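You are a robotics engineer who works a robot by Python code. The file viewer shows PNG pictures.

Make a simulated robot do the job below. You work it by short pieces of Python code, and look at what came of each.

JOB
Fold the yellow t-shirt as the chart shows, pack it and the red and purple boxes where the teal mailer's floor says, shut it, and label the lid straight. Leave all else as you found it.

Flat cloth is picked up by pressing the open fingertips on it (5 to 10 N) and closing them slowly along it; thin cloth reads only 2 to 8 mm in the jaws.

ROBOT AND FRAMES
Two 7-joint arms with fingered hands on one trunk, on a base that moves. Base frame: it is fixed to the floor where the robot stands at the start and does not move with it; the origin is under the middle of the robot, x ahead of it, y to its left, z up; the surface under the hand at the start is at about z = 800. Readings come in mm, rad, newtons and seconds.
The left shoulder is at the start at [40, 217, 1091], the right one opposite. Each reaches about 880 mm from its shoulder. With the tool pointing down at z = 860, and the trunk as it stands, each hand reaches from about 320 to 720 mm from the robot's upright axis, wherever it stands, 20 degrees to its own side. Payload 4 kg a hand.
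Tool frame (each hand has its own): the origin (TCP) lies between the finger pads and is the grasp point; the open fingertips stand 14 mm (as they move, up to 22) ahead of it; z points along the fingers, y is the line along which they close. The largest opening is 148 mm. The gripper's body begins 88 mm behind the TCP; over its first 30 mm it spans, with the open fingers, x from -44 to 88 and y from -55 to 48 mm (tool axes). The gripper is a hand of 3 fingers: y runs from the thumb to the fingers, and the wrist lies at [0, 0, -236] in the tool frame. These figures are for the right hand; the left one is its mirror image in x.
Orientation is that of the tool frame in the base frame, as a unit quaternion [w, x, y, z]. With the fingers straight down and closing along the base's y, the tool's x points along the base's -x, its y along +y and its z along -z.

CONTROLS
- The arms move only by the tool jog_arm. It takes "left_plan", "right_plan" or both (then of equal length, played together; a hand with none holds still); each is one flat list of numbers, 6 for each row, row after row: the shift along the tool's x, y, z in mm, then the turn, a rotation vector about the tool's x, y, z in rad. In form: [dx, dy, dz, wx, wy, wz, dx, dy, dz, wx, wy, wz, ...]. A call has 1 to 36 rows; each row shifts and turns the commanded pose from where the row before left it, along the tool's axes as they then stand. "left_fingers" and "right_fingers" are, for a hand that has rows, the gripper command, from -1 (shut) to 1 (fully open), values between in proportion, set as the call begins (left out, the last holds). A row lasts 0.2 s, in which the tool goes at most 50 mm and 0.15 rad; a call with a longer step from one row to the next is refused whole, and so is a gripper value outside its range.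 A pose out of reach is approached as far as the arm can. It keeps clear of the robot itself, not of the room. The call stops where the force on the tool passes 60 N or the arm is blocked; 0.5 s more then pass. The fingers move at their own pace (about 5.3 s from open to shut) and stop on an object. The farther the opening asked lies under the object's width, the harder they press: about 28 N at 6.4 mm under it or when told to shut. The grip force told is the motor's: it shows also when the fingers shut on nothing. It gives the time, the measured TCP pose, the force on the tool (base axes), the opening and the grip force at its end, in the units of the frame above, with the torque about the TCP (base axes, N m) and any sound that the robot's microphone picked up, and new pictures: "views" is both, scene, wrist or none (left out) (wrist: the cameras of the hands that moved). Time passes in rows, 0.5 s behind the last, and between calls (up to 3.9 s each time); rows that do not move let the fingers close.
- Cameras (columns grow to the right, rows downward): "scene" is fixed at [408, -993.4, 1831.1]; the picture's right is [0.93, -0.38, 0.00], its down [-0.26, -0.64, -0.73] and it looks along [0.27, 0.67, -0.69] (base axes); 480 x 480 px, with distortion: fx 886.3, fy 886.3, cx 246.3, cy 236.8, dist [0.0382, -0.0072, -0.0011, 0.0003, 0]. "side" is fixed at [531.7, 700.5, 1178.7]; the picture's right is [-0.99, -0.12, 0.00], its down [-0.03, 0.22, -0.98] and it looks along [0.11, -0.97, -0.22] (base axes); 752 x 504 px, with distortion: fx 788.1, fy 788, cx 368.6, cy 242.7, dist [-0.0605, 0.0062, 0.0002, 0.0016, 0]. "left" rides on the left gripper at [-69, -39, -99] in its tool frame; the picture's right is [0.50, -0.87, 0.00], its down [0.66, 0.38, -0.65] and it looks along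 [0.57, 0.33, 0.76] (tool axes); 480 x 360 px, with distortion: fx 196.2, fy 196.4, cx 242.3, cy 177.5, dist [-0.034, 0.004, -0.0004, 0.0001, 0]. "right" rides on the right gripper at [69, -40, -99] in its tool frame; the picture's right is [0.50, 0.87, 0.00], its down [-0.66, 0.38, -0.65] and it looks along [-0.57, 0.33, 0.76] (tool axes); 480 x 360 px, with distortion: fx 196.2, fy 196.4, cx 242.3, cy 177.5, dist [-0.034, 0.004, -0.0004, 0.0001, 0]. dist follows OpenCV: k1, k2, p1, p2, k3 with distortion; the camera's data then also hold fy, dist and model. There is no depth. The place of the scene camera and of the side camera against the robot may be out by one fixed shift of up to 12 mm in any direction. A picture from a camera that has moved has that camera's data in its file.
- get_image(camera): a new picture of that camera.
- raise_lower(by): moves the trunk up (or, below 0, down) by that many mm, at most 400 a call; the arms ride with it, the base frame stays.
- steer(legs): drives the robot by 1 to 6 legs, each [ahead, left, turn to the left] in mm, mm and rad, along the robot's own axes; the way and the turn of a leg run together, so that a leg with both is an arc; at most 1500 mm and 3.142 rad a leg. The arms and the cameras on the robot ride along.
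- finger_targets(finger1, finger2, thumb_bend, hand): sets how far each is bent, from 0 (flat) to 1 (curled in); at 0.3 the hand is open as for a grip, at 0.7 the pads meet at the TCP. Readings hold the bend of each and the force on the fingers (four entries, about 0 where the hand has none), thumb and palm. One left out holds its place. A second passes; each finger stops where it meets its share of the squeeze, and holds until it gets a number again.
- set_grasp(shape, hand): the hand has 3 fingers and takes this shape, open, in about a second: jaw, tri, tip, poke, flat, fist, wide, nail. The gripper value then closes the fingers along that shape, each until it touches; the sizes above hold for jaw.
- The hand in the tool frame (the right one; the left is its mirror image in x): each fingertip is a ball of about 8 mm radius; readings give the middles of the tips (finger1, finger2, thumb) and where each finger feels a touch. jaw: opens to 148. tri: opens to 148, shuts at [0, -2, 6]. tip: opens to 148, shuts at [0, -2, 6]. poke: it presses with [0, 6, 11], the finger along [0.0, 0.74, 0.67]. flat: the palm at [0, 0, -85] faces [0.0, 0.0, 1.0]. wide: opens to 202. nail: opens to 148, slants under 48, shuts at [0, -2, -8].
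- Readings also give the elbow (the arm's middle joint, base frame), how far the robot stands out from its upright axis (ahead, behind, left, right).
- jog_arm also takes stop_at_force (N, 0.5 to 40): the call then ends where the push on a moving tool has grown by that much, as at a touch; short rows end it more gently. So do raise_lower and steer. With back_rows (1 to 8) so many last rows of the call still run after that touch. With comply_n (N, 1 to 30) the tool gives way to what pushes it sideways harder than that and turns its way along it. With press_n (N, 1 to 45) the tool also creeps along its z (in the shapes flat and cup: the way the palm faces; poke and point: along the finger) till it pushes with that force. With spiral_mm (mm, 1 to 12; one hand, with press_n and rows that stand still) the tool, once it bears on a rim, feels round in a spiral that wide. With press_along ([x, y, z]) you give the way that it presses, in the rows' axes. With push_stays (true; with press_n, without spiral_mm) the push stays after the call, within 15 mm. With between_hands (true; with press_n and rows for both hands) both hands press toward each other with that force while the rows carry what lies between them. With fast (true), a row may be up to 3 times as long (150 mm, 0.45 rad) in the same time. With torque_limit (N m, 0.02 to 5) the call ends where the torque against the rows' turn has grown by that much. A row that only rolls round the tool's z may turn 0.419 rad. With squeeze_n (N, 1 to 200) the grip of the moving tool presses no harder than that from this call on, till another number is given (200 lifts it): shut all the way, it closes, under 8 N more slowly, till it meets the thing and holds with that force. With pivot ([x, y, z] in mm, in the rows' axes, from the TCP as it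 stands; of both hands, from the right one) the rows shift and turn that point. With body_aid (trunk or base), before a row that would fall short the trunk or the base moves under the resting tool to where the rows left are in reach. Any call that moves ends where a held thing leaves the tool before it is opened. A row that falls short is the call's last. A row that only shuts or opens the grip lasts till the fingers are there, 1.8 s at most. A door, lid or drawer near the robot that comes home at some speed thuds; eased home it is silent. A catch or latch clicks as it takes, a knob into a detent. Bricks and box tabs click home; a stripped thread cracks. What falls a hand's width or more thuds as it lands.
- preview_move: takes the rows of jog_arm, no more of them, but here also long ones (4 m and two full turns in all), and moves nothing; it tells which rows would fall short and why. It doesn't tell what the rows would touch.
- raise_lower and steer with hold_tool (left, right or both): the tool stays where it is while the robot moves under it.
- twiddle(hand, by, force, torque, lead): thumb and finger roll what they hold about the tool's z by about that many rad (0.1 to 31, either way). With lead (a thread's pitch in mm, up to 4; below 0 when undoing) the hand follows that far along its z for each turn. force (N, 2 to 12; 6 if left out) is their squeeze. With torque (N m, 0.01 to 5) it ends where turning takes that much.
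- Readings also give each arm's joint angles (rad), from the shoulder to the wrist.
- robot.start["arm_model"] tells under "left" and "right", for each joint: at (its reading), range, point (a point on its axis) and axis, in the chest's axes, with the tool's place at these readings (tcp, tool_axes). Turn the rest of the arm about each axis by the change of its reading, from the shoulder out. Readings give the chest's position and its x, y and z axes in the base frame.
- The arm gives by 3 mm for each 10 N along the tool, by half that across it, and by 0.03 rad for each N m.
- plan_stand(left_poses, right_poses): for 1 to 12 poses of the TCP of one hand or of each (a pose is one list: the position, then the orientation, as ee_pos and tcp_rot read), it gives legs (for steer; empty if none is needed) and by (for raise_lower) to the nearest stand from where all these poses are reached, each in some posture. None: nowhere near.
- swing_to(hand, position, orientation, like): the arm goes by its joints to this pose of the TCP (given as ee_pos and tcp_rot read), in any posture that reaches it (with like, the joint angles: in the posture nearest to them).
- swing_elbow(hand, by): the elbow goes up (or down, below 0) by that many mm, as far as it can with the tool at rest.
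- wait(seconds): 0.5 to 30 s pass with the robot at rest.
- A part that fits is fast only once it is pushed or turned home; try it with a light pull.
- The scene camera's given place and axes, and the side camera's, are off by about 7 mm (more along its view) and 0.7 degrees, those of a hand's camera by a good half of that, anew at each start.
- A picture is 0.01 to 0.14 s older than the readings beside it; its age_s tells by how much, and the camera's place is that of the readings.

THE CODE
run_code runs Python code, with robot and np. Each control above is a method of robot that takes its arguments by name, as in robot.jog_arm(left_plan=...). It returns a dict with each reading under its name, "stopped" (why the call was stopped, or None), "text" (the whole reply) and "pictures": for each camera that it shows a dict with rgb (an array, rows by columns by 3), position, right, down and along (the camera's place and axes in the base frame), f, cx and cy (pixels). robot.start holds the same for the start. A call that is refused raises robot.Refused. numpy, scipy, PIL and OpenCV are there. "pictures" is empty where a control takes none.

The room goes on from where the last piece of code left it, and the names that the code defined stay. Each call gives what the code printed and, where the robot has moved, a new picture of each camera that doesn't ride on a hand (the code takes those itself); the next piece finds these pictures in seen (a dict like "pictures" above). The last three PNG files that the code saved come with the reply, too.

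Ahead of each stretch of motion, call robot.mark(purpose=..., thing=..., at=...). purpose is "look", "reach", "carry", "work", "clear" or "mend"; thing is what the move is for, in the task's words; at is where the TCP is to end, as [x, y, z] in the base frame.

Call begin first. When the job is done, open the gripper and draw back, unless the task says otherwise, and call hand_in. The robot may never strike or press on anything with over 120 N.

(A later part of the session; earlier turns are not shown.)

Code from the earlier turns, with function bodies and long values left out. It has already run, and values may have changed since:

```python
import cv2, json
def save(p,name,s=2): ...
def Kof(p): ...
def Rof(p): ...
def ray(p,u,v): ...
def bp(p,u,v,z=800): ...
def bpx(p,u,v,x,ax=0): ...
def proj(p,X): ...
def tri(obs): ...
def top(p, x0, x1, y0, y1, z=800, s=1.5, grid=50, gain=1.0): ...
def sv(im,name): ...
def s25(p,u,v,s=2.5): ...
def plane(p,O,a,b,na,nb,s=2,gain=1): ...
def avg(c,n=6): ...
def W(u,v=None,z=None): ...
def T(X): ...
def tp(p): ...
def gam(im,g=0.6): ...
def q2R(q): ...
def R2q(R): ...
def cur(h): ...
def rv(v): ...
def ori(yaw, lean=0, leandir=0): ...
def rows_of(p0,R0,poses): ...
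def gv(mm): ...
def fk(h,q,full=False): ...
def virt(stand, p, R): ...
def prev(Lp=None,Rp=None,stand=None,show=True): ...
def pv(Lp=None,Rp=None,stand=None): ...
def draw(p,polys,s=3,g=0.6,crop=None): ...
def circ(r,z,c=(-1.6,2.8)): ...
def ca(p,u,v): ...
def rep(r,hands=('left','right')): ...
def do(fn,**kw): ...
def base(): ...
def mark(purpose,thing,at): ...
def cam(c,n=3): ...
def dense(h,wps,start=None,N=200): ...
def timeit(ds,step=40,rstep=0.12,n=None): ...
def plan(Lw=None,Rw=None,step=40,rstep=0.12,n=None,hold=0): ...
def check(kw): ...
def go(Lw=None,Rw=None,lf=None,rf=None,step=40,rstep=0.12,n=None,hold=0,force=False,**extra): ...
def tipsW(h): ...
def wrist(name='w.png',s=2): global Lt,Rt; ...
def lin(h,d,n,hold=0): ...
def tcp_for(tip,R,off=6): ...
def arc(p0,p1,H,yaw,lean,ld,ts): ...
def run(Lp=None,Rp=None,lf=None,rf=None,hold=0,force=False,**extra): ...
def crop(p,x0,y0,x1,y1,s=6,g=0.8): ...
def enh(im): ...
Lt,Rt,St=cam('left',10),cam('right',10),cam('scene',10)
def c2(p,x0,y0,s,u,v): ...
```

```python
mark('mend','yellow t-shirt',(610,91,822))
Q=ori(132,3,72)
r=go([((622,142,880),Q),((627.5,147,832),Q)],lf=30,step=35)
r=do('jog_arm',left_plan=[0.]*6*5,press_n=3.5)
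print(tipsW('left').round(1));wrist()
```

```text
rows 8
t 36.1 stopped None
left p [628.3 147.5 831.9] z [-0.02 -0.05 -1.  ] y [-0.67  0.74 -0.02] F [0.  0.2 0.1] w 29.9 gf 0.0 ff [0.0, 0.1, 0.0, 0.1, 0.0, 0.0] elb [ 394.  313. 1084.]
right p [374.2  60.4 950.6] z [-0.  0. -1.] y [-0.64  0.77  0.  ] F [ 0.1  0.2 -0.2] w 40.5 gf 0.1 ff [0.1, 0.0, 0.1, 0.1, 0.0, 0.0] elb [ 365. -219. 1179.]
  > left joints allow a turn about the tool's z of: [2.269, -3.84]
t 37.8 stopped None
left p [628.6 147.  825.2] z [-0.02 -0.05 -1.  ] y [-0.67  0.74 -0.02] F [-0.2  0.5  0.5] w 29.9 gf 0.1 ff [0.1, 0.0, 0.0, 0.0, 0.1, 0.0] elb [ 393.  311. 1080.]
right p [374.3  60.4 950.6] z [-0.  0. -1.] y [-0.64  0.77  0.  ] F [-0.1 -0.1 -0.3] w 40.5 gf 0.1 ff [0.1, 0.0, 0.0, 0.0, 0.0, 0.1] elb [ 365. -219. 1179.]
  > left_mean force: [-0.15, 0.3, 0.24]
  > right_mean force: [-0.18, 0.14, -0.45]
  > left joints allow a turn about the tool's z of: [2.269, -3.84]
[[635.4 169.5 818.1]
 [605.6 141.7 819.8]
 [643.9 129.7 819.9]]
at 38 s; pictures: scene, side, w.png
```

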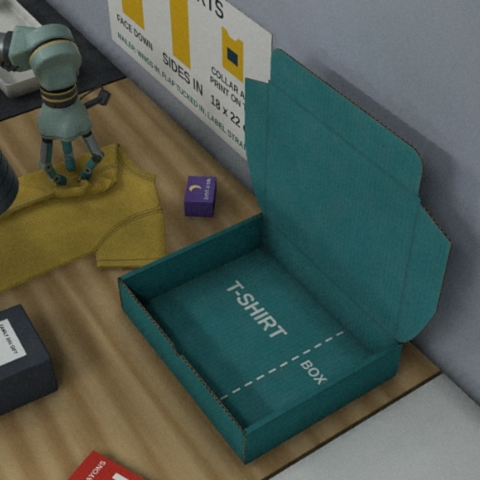

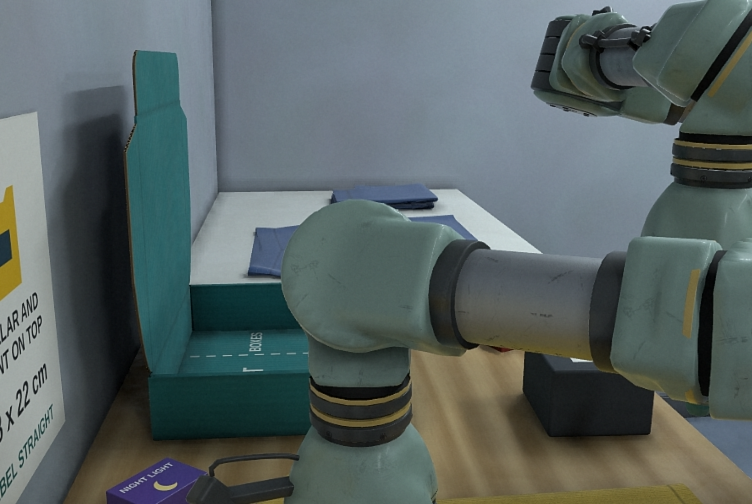

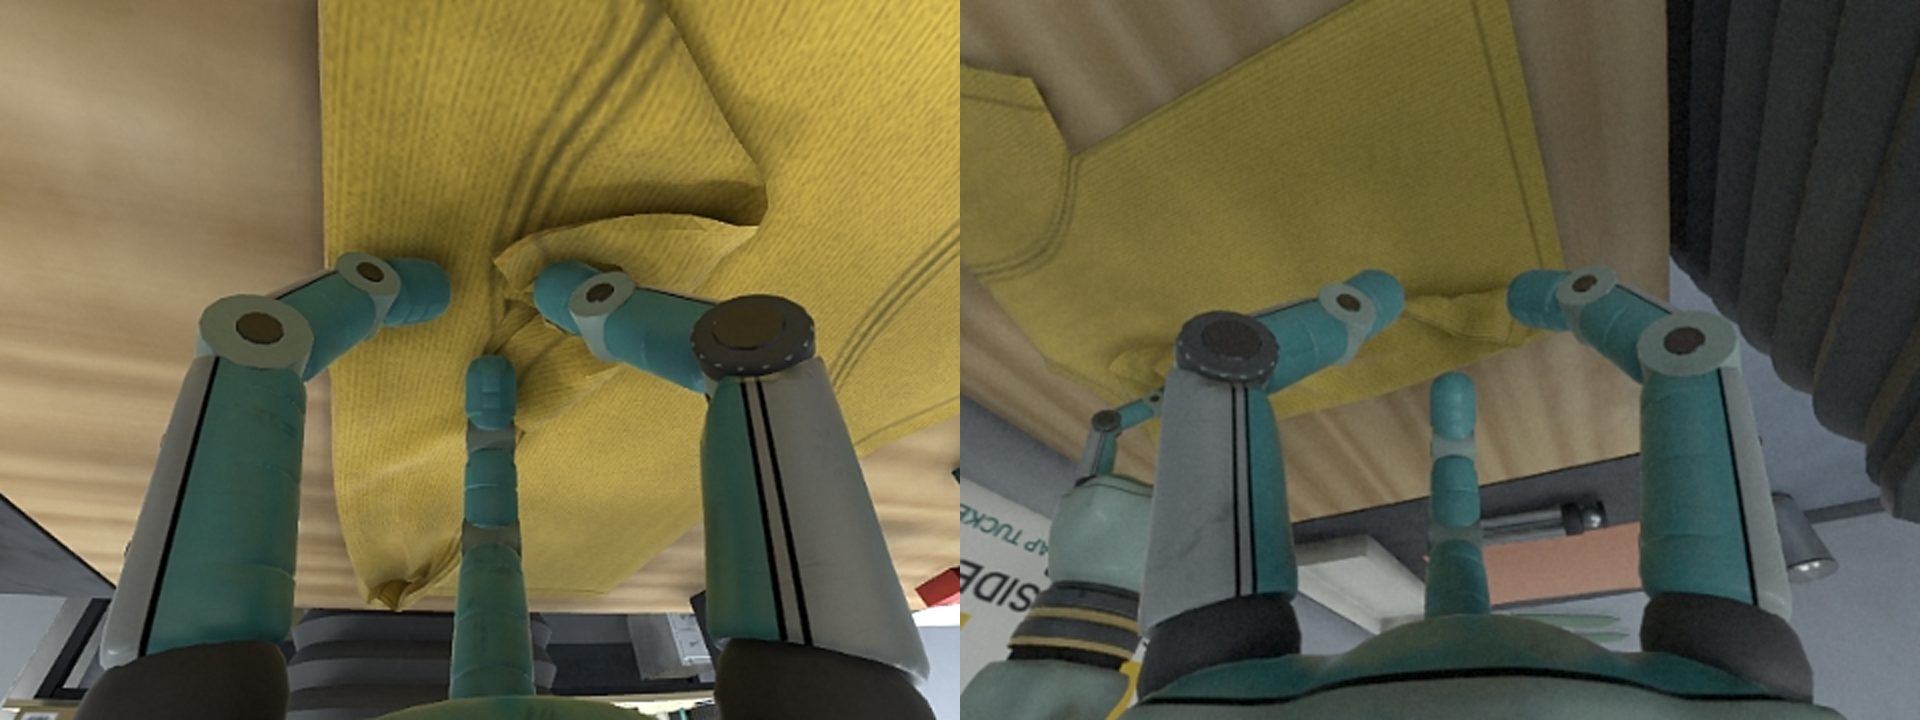

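```python
r=do('jog_arm',left_plan=[0.]*6*6,press_n=4)
print(tipsW('left').round(1))
d=np.array([-0.309,-0.951,0])*59
r=do('jog_arm',left_plan=lin('left',d,21,1),left_fingers=1,press_n=3.5)
print(tipsW('left').round(1));wrist()
St=cam('scene');sv(np.hstack([top(Lt,220,860,-120,340,z=806,s=1.25),top(Rt,220,860,-120,340,z=806,s=1.25,gain=1.4),top(St,220,860,-120,340,z=806,s=1.25,gain=1.3)]),'b.png')
```

```text
t 39.4 stopped None
left p [628.2 146.9 821.3] z [-0.01 -0.05 -1.  ] y [-0.67  0.74 -0.03] F [0.  0.6 3.2] w 30.6 gf 0.1 ff [0.1, 0.0, 0.0, 0.0, 0.0, 0.0] elb [ 393.  312. 1077.]
right p [374.2  60.4 950.6] z [-0.  0. -1.] y [-0.64  0.77  0.  ] F [-0.5  0.1 -0.7] w 40.5 gf 0.0 ff [0.0, 0.0, 0.0, 0.1, 0.1, 0.0] elb [ 365. -219. 1179.]
  > left_mean force: [-0.04, 0.59, 1.65]
  > right_mean force: [-0.13, 0.17, -0.42]
  > left joints allow a turn about the tool's z of: [2.269, -3.84]
[[635.  169.3 814.2]
 [605.2 141.9 817. ]
 [643.4 129.6 816. ]]
t 44.3 stopped None
left p [610.   91.  820.2] z [-0.01 -0.04 -1.  ] y [-0.67  0.74 -0.02] F [0.3 0.9 3.2] w 147.8 gf 0.1 ff [0.0, 0.0, 0.0, 0.0, 0.1, 0.1] elb [ 390.  275. 1076.]
right p [374.1  60.2 950.7] z [-0.  0. -1.] y [-0.64  0.77  0.  ] F [-0.3  0.4 -0.7] w 40.5 gf 0.1 ff [0.0, 0.1, 0.0, 0.0, 0.0, 0.1] elb [ 365. -219. 1179.]
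  > left joints allow a turn about the tool's z of: [2.269, -3.84]
[[634.7 169.4 810.7]
 [529.5  72.7 816.5]
 [665.1  30.2 816.4]]
at 44 s; pictures: scene, side, w.png, b.png
```

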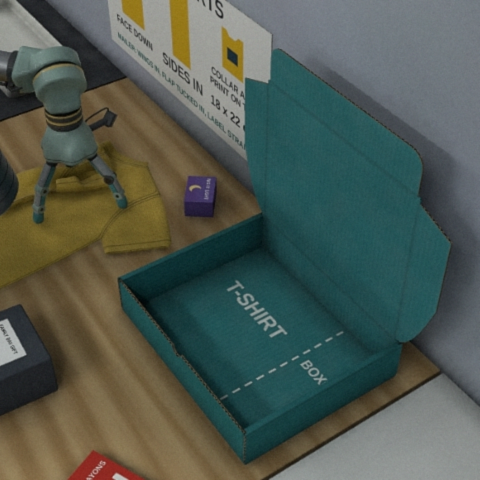

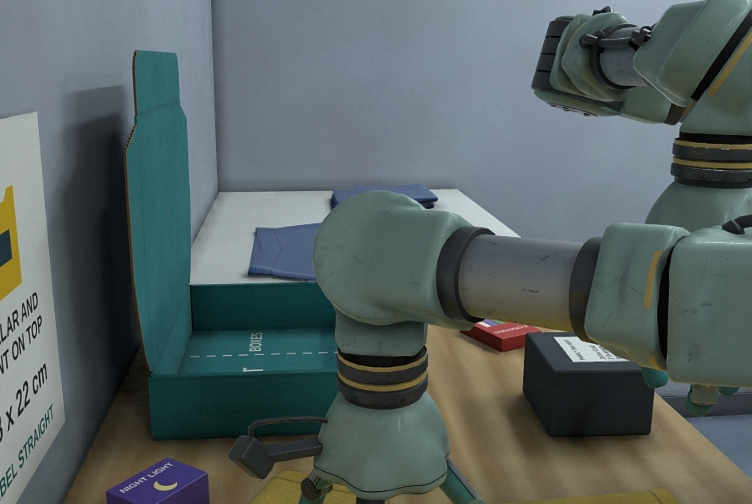

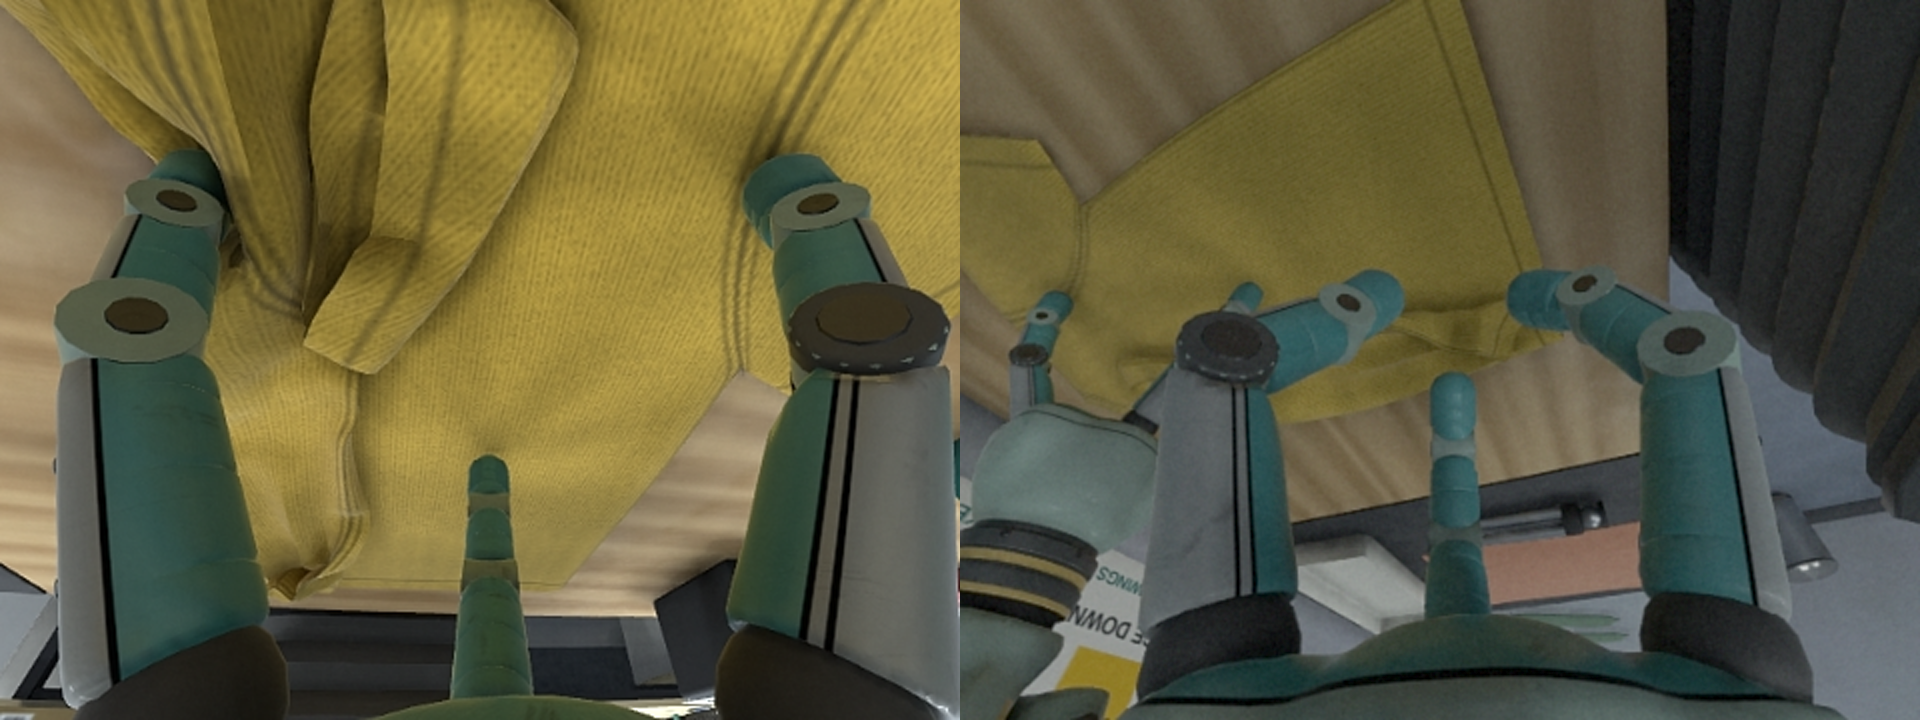

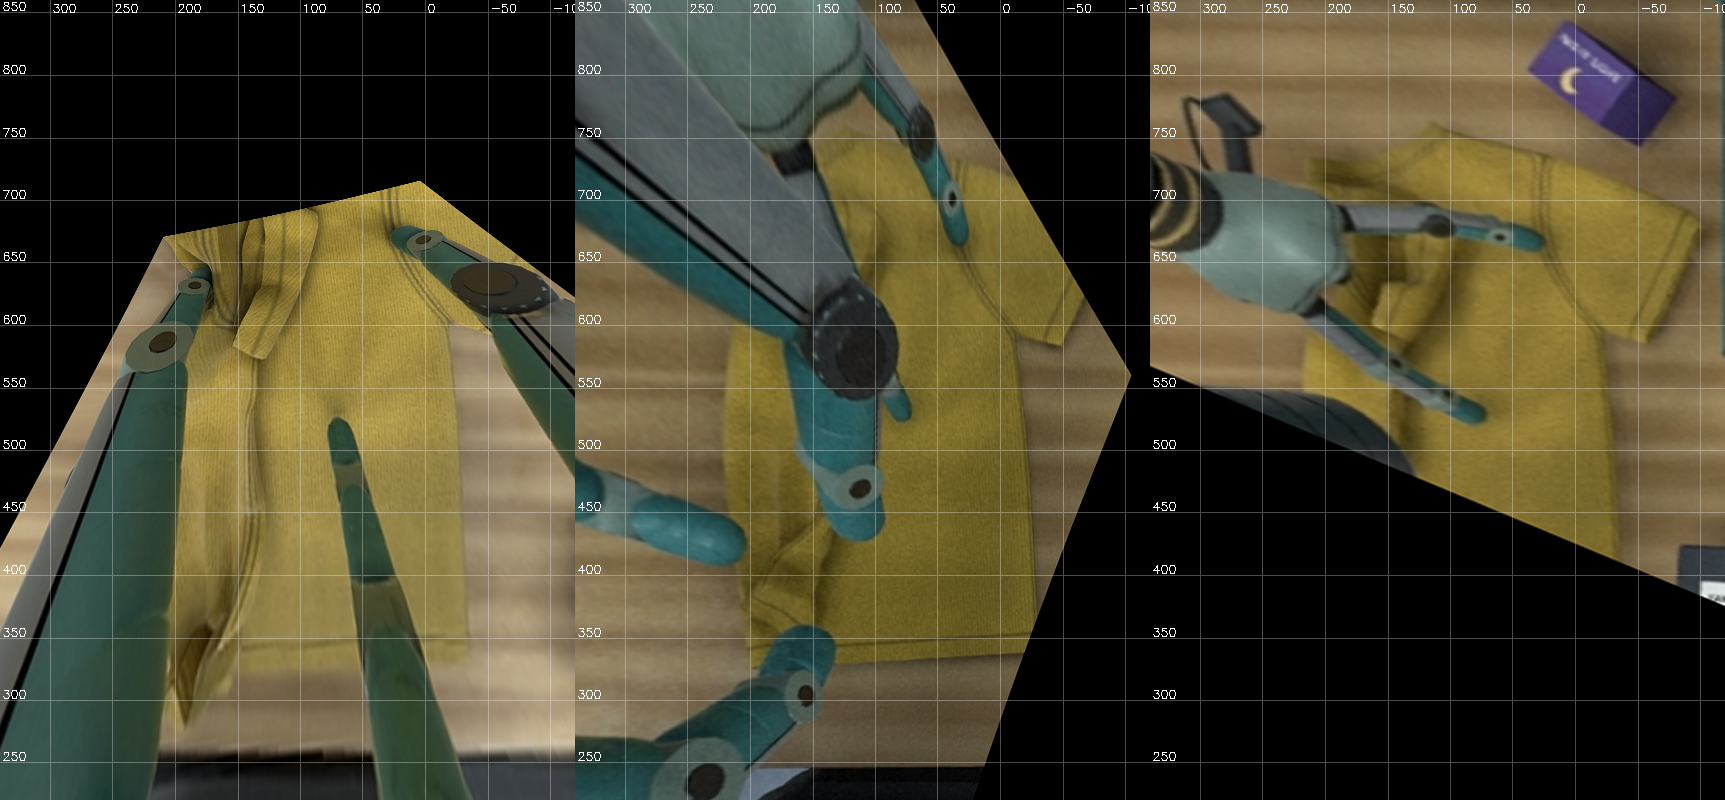

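```python
mark('mend','yellow t-shirt',(619,120,820))
r=do('jog_arm',left_plan=lin('left',np.array([0.25,0.968,0])*30,6,0),press_n=3.5)
print(tipsW('left').round(1));wrist()
def tops(z=806,s=1.25,name='b.png',u0=220,u1=860,v0=-120,v1=340):
    global St
    St=cam('scene');sv(np.hstack([top(Lt,u0,u1,v0,v1,z=z,s=s),top(Rt,u0,u1,v0,v1,z=z,s=s,gain=1.4),top(St,u0,u1,v0,v1,z=z,s=s,gain=1.3)]),name)
tops()
```

```text
t 46.0 stopped None
left p [618.2 118.4 820. ] z [-0.01 -0.04 -1.  ] y [-0.67  0.74 -0.02] F [-0.2 -0.9  2.9] w 147.8 gf 0.0 ff [0.0, 0.0, 0.1, 0.1, 0.0, 0.1] elb [ 392.  295. 1077.]
right p [374.2  60.3 950.6] z [-0.  0. -1.] y [-0.64  0.77  0.  ] F [-0.1  0.4 -0.5] w 40.5 gf 0.1 ff [0.0, 0.0, 0.1, 0.1, 0.0, 0.1] elb [ 365. -219. 1179.]
  > left joints allow a turn about the tool's z of: [2.269, -3.84]
[[643.9 197.1 810.5]
 [537.7 100.2 816.3]
 [673.3  57.7 816.2]]
at 47 s; pictures: scene, side, w.png, b.png
```

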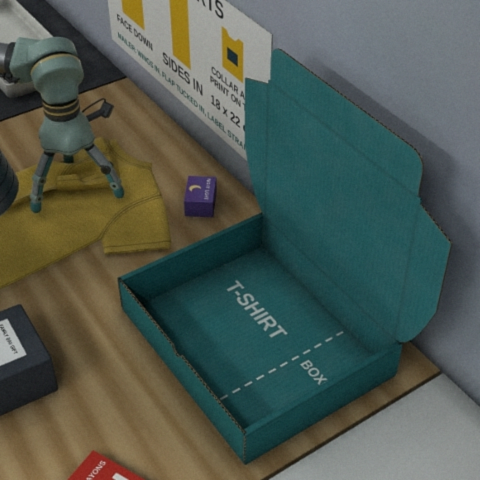

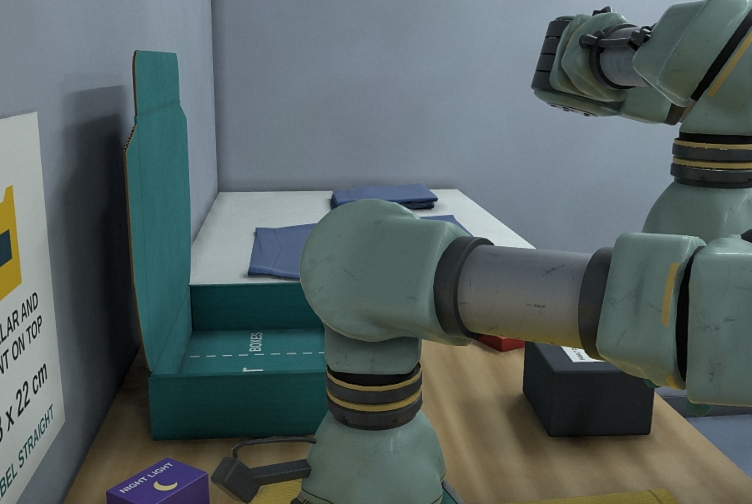

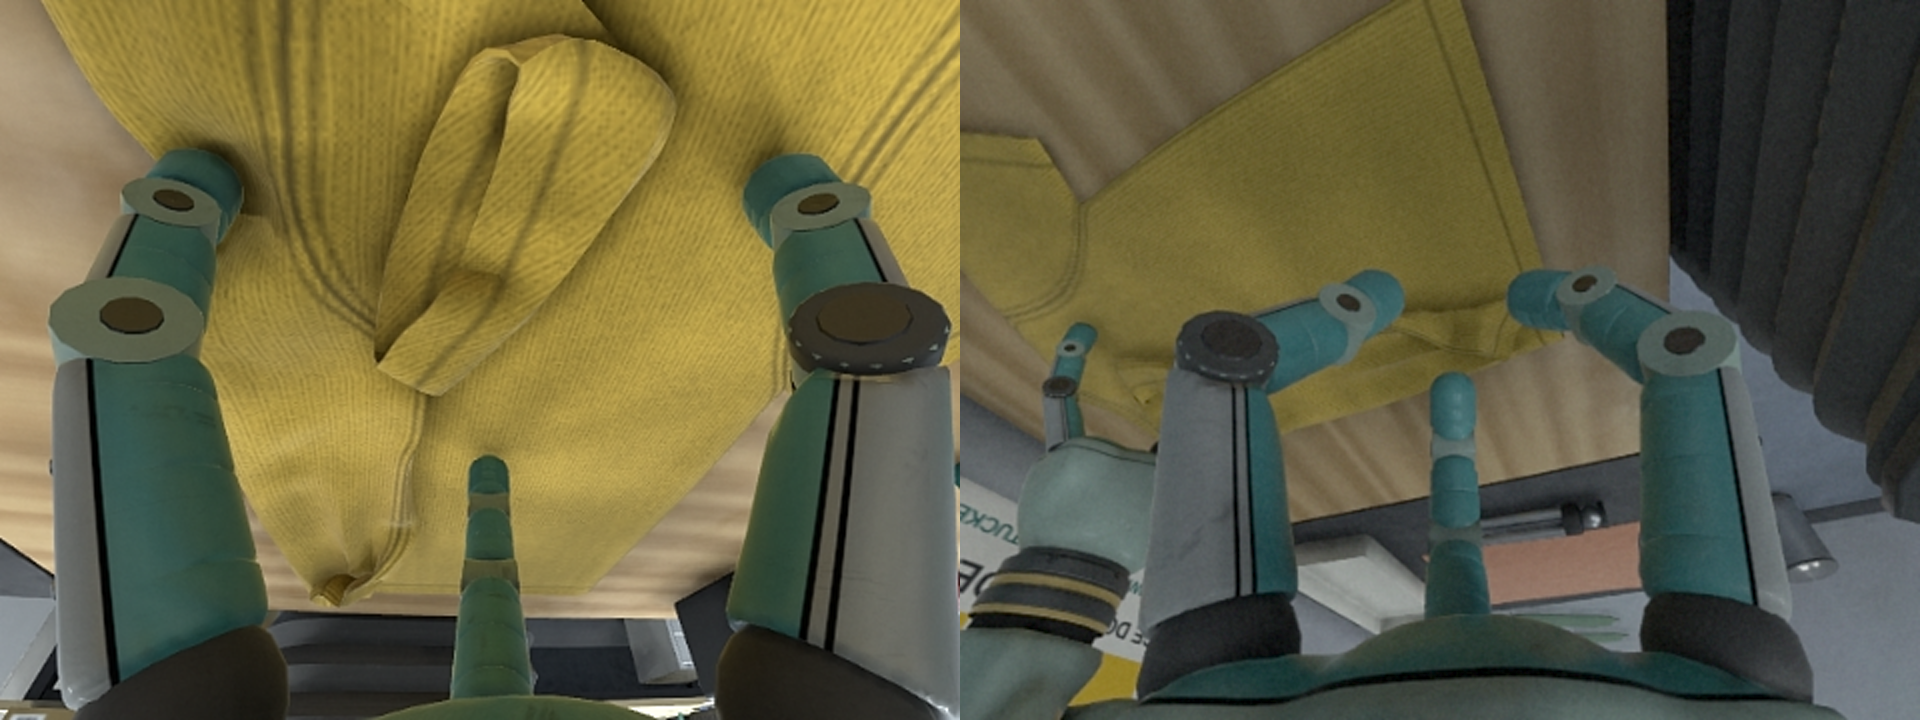

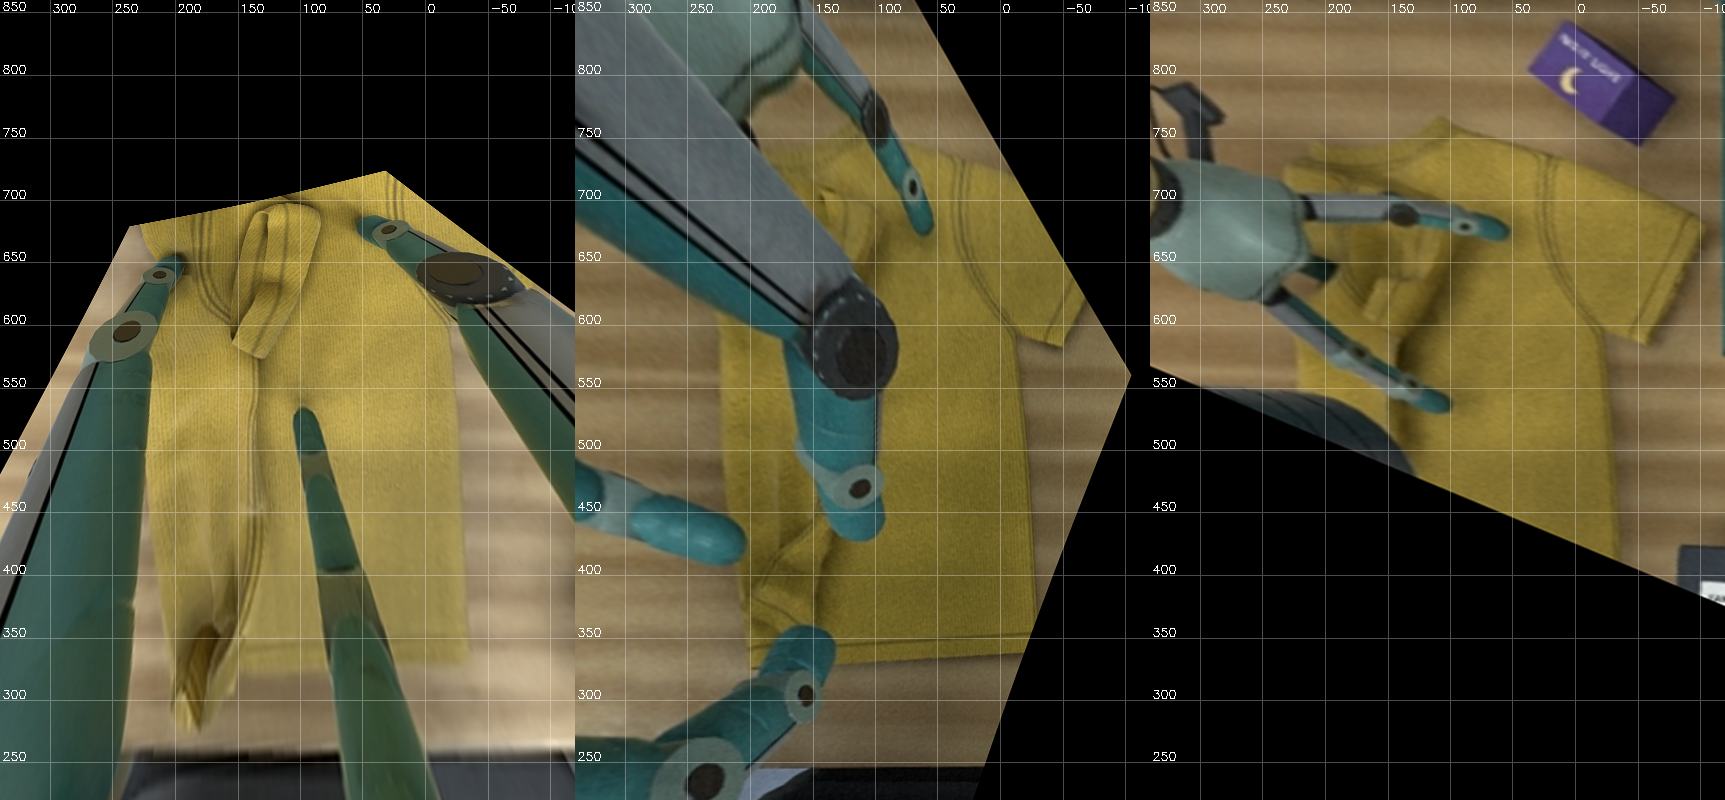

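```python
r=do('jog_arm',left_plan=lin('left',np.array([0.1,1,0])*11,3,0),press_n=3.5)
mark('clear','yellow t-shirt',(520,230,960))
r=go([((618,132,865),ori(132,2,72)),((520,230,965),ori(110))],lf=30,step=38)
wrist();tops()
```

```text
t 48.0 stopped None
left p [619.  130.2 819.9] z [-0.01 -0.04 -1.  ] y [-0.67  0.74 -0.02] F [-0.1 -1.5  4.3] w 147.8 gf 0.1 ff [0.0, 0.1, 0.0, 0.1, 0.0, 0.0] elb [ 393.  306. 1078.]
right p [374.1  60.1 950.7] z [-0.  0. -1.] y [-0.64  0.77  0.  ] F [-0.4 -0.  -0.7] w 40.5 gf 0.0 ff [0.0, 0.0, 0.0, 0.0, 0.1, 0.1] elb [ 365. -219. 1179.]
  > left joints allow a turn about the tool's z of: [2.269, -3.84]
rows 8
t 51.0 stopped None
left p [519.8 232.4 961.9] z [-0.   -0.01 -1.  ] y [-0.34  0.94 -0.01] F [ 0.   0.2 -0.3] w 29.0 gf 0.1 ff [0.0, 0.0, 0.0, 0.1, 0.0, 0.1] elb [ 355.  463. 1180.]
right p [374.3  60.9 950.3] z [-0.  0. -1.] y [-0.64  0.77  0.  ] F [ 0.1  0.1 -0.4] w 40.5 gf 0.0 ff [0.1, 0.0, 0.0, 0.1, 0.0, 0.0] elb [ 365. -219. 1179.]
  > left joints allow a turn about the tool's z of: [2.094, -4.189]
at 51 s; pictures: scene, side, w.png, b.png
```

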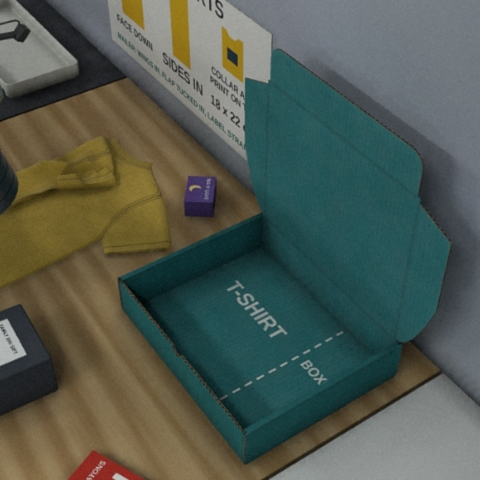

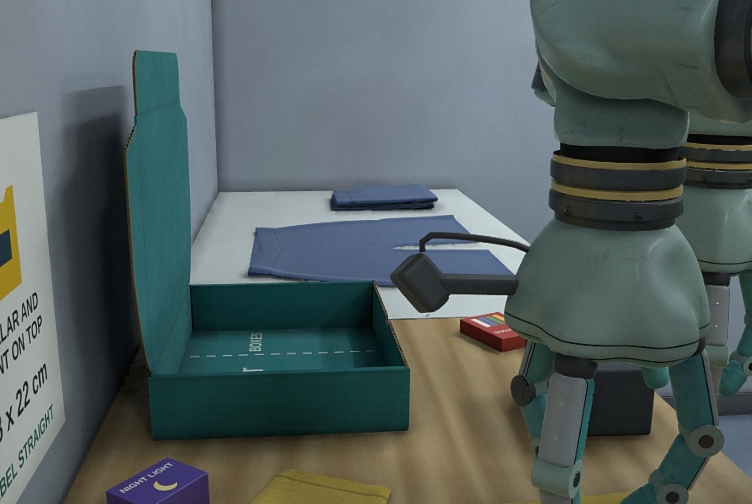

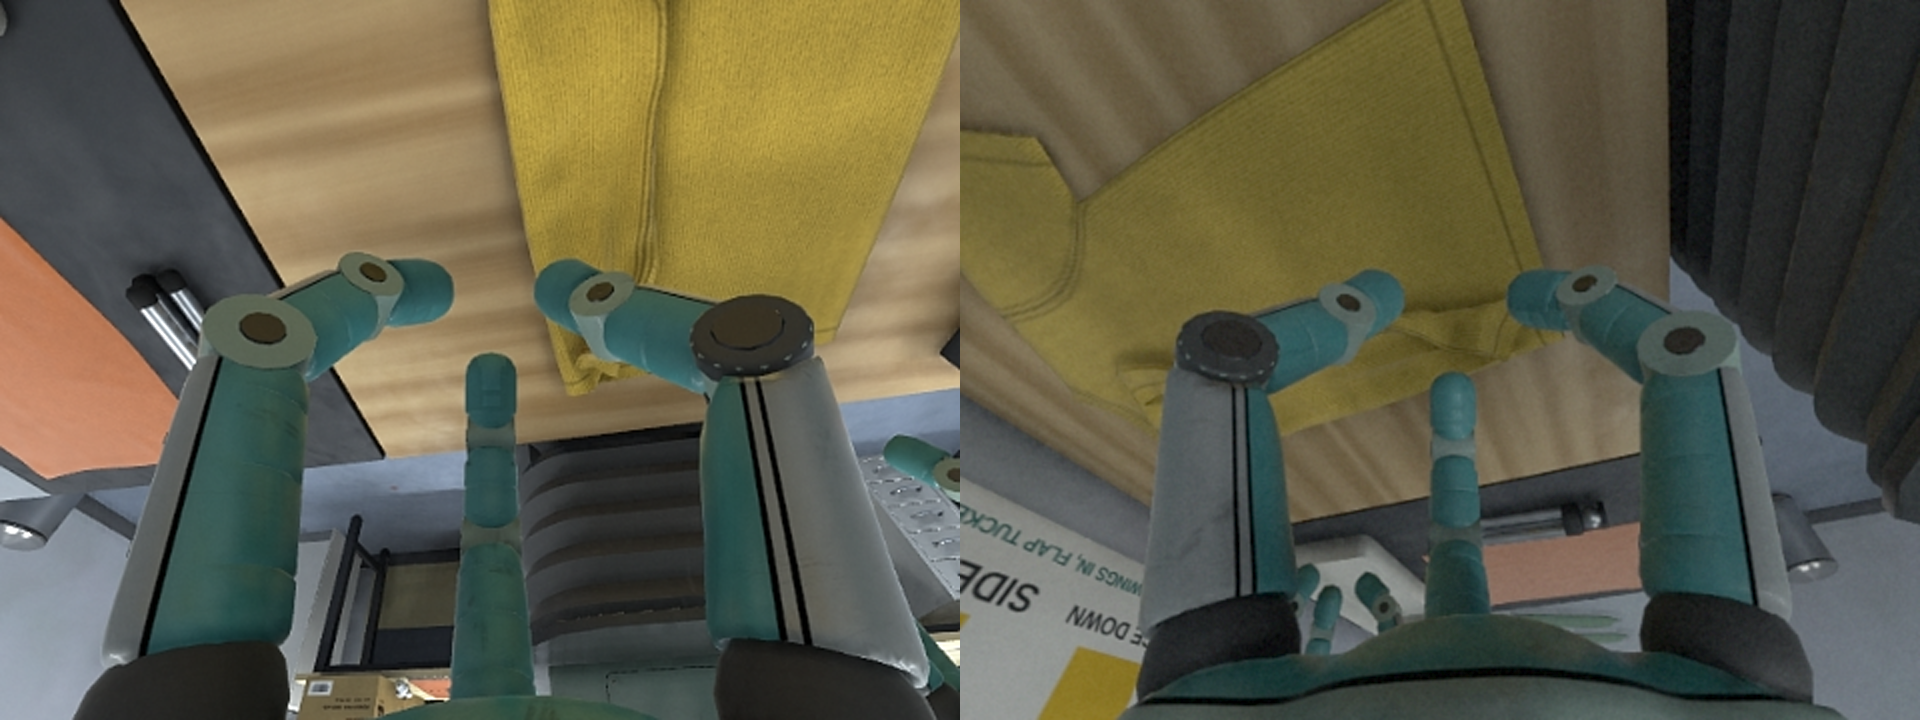

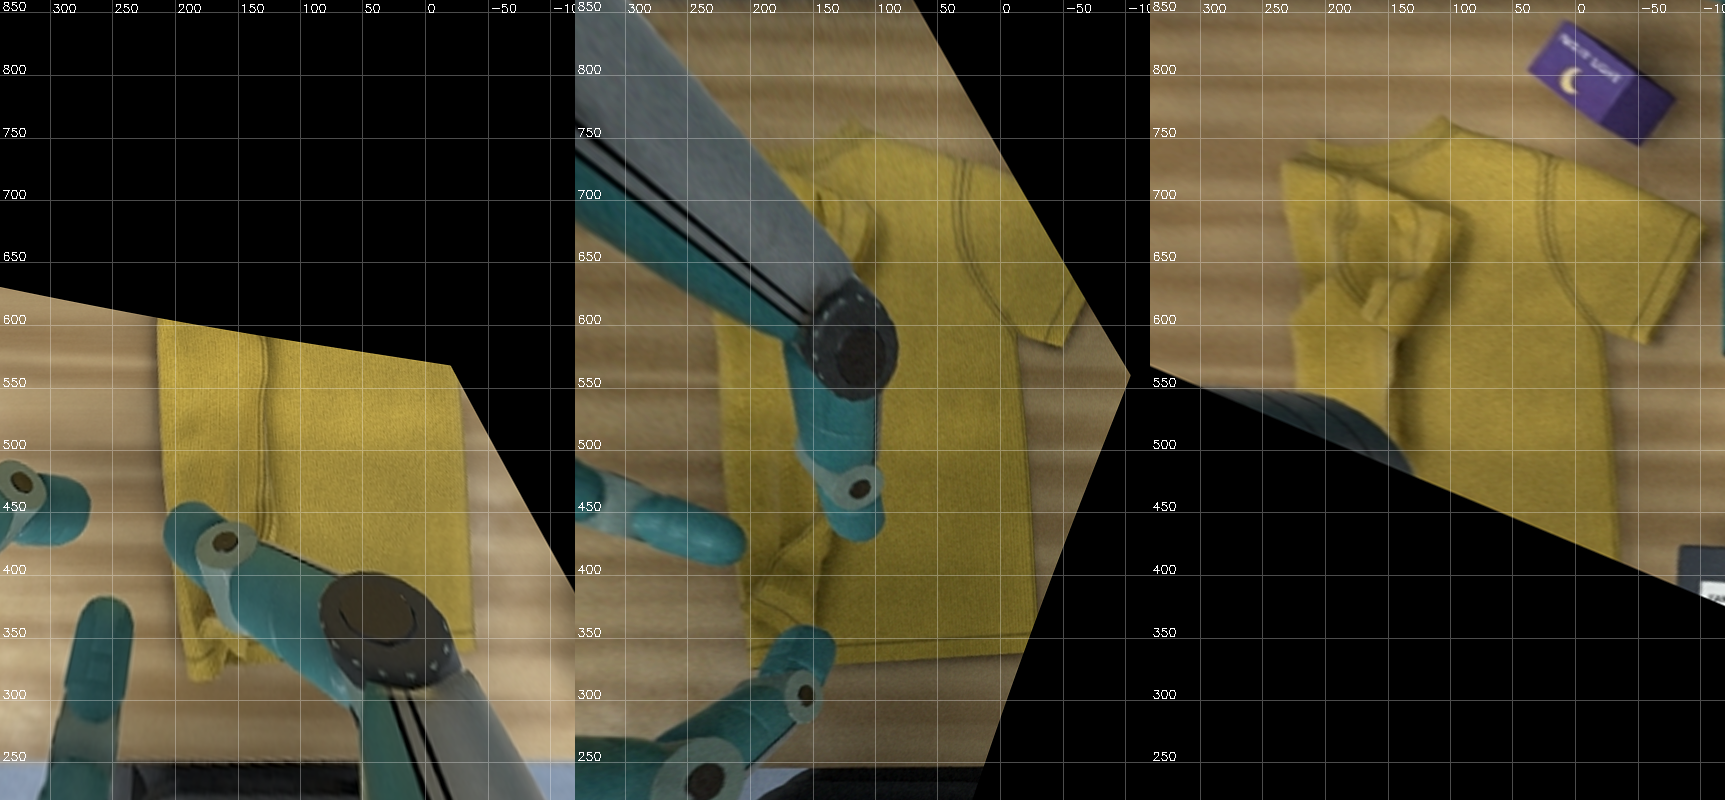

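```python
LOG=[]
def cam(c,n=3):
    robot.get_image(camera=c)
    p=tp(avg(c,n));p['name']=c;LOG.append(p);return p
Rw=[((520,-40,930),ori(100)),((629,-76,842),ori(65))]
Lw=[((440,160,945),ori(100)),((372,-31,842),ori(94))]
pv(Lw+[((384,-25,817),ori(94)),((381,22,865),ori(94,25,94)),((377,70,828),ori(94,45,94))],
   Rw+[((632,-70,817),ori(65)),((625,48,925),ori(75,12,140)),((616,165,840),ori(85,25,135))])
mark('reach','yellow t-shirt',(629,-76,817))
r=go(Lw,Rw,lf=36,rf=36,hold=1)
print(tipsW('left').round(),tipsW('right').round())
wrist();tops(z=803)
```

```text
['every row is in reach']
rows 14
t 54.8 stopped None
left p [373.  -31.9 842.3] z [-0.  0. -1.] y [-0.08  1.    0.  ] F [-0.1  0.3  0. ] w 35.4 gf 0.1 ff [0.0, 0.0, 0.0, 0.0, 0.0, 0.1] elb [ 385.  247. 1093.]
right p [628.9 -77.6 843.3] z [ 0.  0. -1.] y [0.43 0.9  0.  ] F [0.  0.  0.2] w 35.8 gf 0.0 ff [0.0, 0.1, 0.0, 0.1, 0.0, 0.0] elb [ 379. -210. 1098.]
  > left joints allow a turn about the tool's z of: [2.793, -3.665]
  > right joints allow a turn about the tool's z of: [1.047, -5.061]
[[394. -18. 836.]
 [350. -21. 836.]
 [375. -57. 836.]] [[ 615.  -56.  837.]
 [ 654.  -75.  837.]
 [ 618. -101.  837.]]
at 55 s; pictures: scene, side, w.png, b.png
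```

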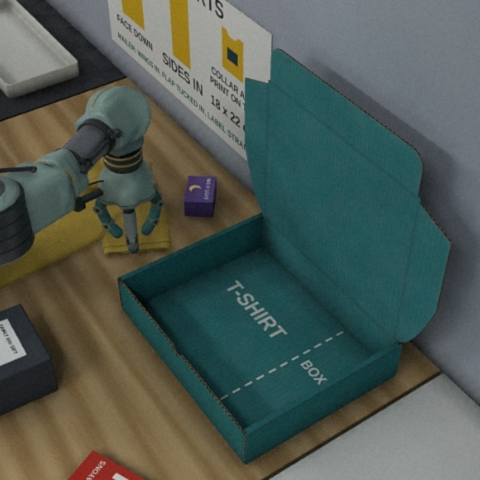

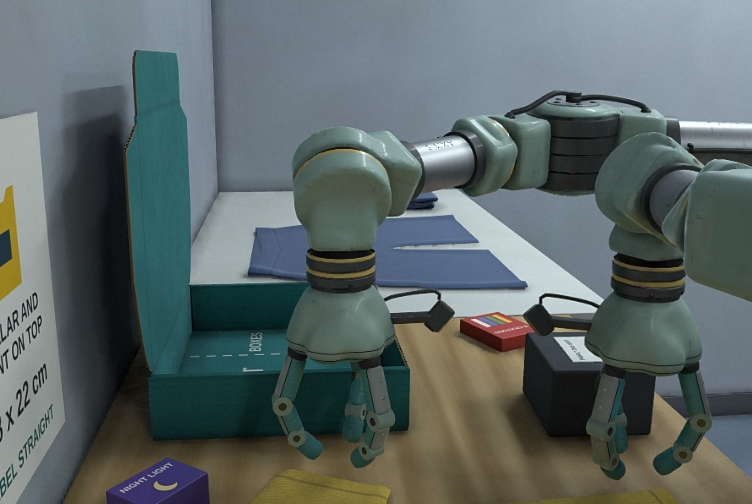

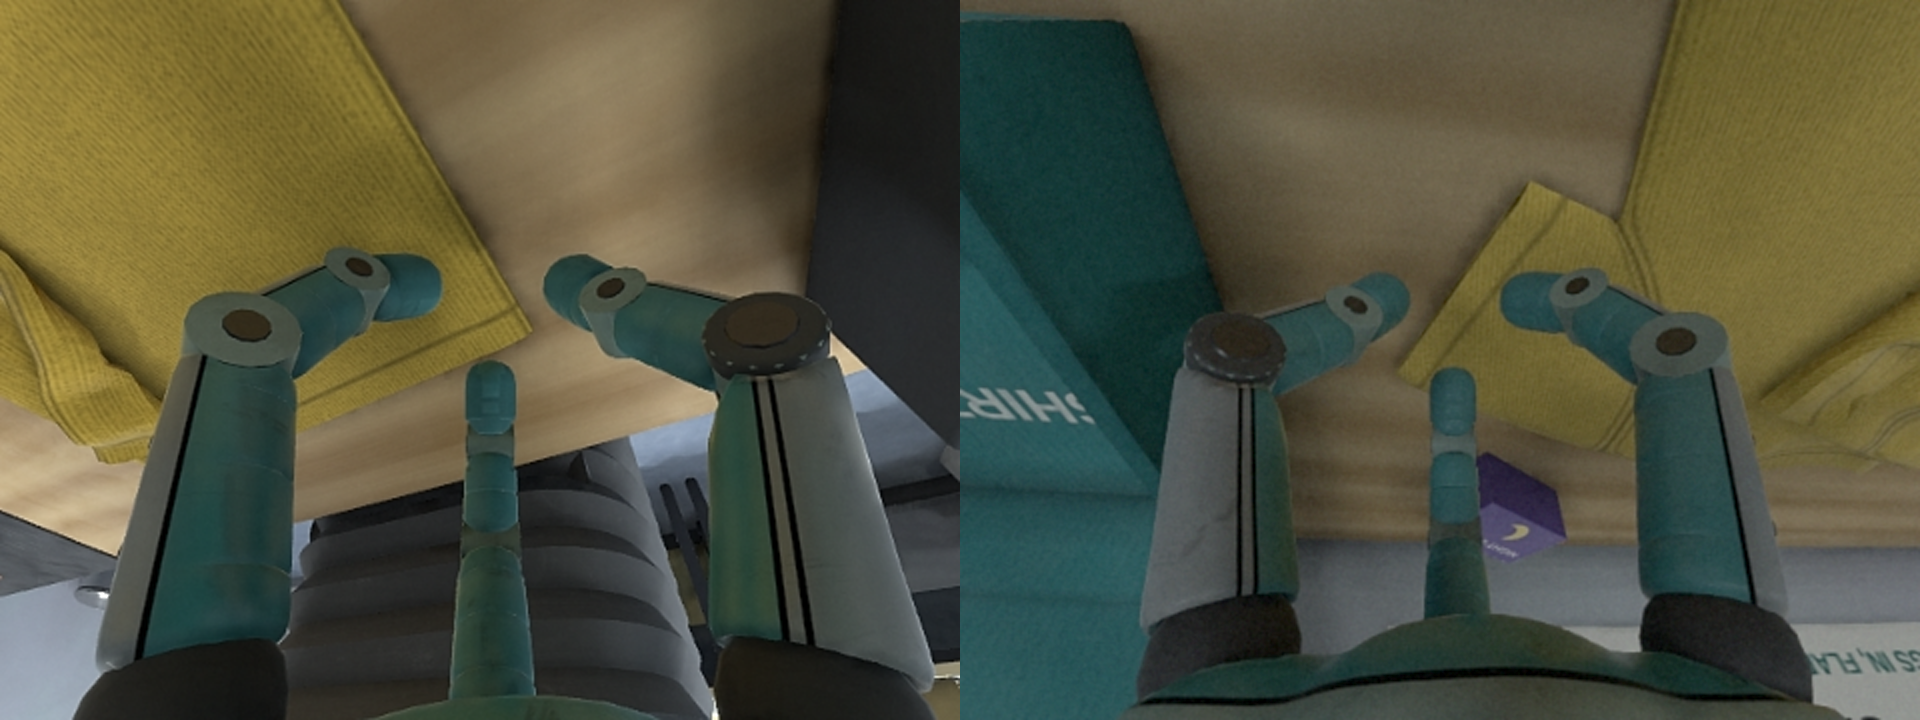

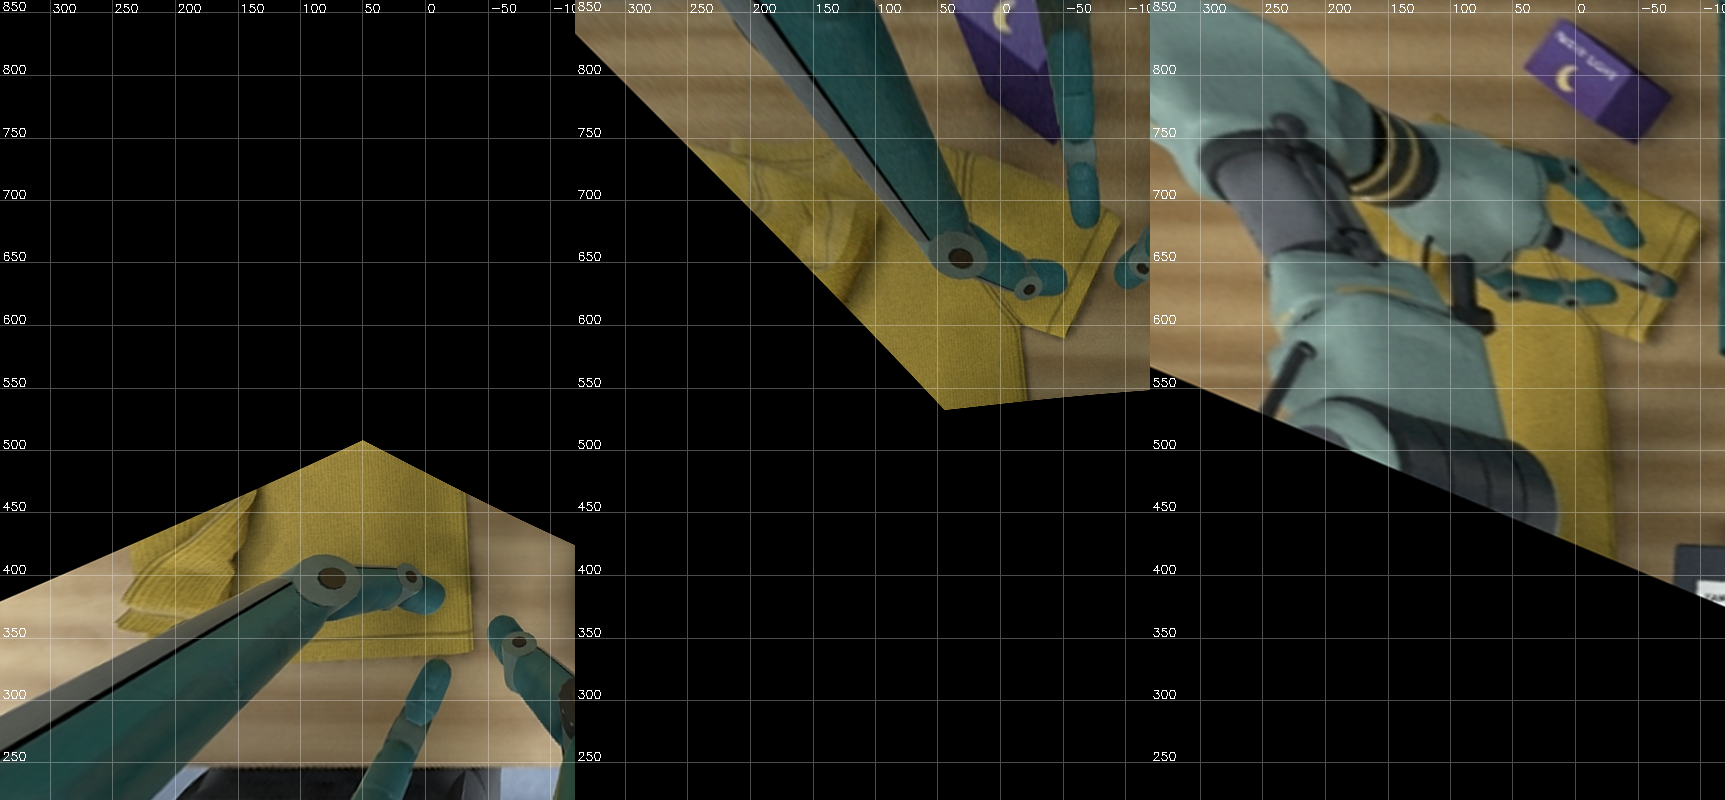

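```python
r=go([((373,-36,821),ori(94))],[((637,-74.5,821),ori(65))],n=3)
r=do('jog_arm',left_plan=[0.]*6*5,right_plan=[0.]*6*5,press_n=6)
print(tipsW('left').round(1),tipsW('right').round(1))
mark('work','yellow t-shirt',(640,-68,816))
r=do('jog_arm',left_plan=lin('left',(12,7,0),2,6),right_plan=lin('right',(3,6,0),2,6),left_fingers=-1,right_fingers=-1,press_n=6)
wrist();tops(z=803)
```

```text
rows 3
t 55.9 stopped None
left p [372.9 -35.6 821. ] z [ 0. -0. -1.] y [-0.07  1.   -0.  ] F [-0.2 -0.2  0.2] w 35.4 gf 0.1 ff [0.0, 0.1, 0.0, 0.0, 0.0, 0.0] elb [ 384.  244. 1080.]
right p [637.  -75.  821.2] z [ 0.  0. -1.] y [0.43 0.9  0.  ] F [ 0.  -0.3  0. ] w 35.8 gf 0.1 ff [0.1, 0.1, 0.0, 0.0, 0.0, 0.0] elb [ 381. -198. 1084.]
  > left joints allow a turn about the tool's z of: [2.793, -3.665]
  > right joints allow a turn about the tool's z of: [1.047, -5.061]
t 57.4 stopped None
left p [373.2 -35.5 815.8] z [ 0.01 -0.   -1.  ] y [-0.07  1.   -0.  ] F [-0.4  1.3  7.3] w 36.6 gf 0.0 ff [0.0, 0.0, 0.0, 0.0, 0.0, 0.0] elb [ 384.  243. 1076.]
right p [636.7 -74.4 815.5] z [ 0. -0. -1.] y [0.42 0.91 0.  ] F [-0.2 -0.5  6.2] w 36.6 gf 0.0 ff [0.1, 0.1, 0.0, 0.0, 0.1, 0.0] elb [ 382. -196. 1080.]
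  > left_mean force: [-0.44, 0.5, 3.62]
  > right_mean force: [0.2, -0.23, 3.0]
  > left joints allow a turn about the tool's z of: [2.793, -3.665]
  > right joints allow a turn about the tool's z of: [1.047, -5.061]
[[394.  -21.3 809.5]
 [350.6 -23.6 811.2]
 [374.8 -60.9 809.8]] [[623.  -53.5 810.2]
 [663.1 -72.5 810.9]
 [625.6 -98.2 809. ]]
t 59.7 stopped None
left p [386.  -28.2 816.9] z [ 0.01 -0.   -1.  ] y [-0.07  1.   -0.  ] F [0.4 0.7 6.4] w 0.0 gf 28.0 ff [0.0, 0.0, 0.0, 0.0, 0.0, 0.0] elb [ 386.  251. 1078.]
right p [641.1 -68.1 816.7] z [ 0. -0. -1.] y [ 0.43  0.9  -0.  ] F [ 0.3 -0.3  5.9] w 0.0 gf 28.0 ff [0.1, 0.0, 0.0, 0.0, 0.0, 0.0] elb [ 385. -186. 1081.]
  > left_mean force: [-0.45, 0.46, 6.47]
  > right_mean force: [0.06, -0.26, 6.82]
  > left joints allow a turn about the tool's z of: [2.618, -3.84]
  > right joints allow a turn about the tool's z of: [1.047, -5.061]
at 60 s; pictures: scene, side, w.png, b.png
```

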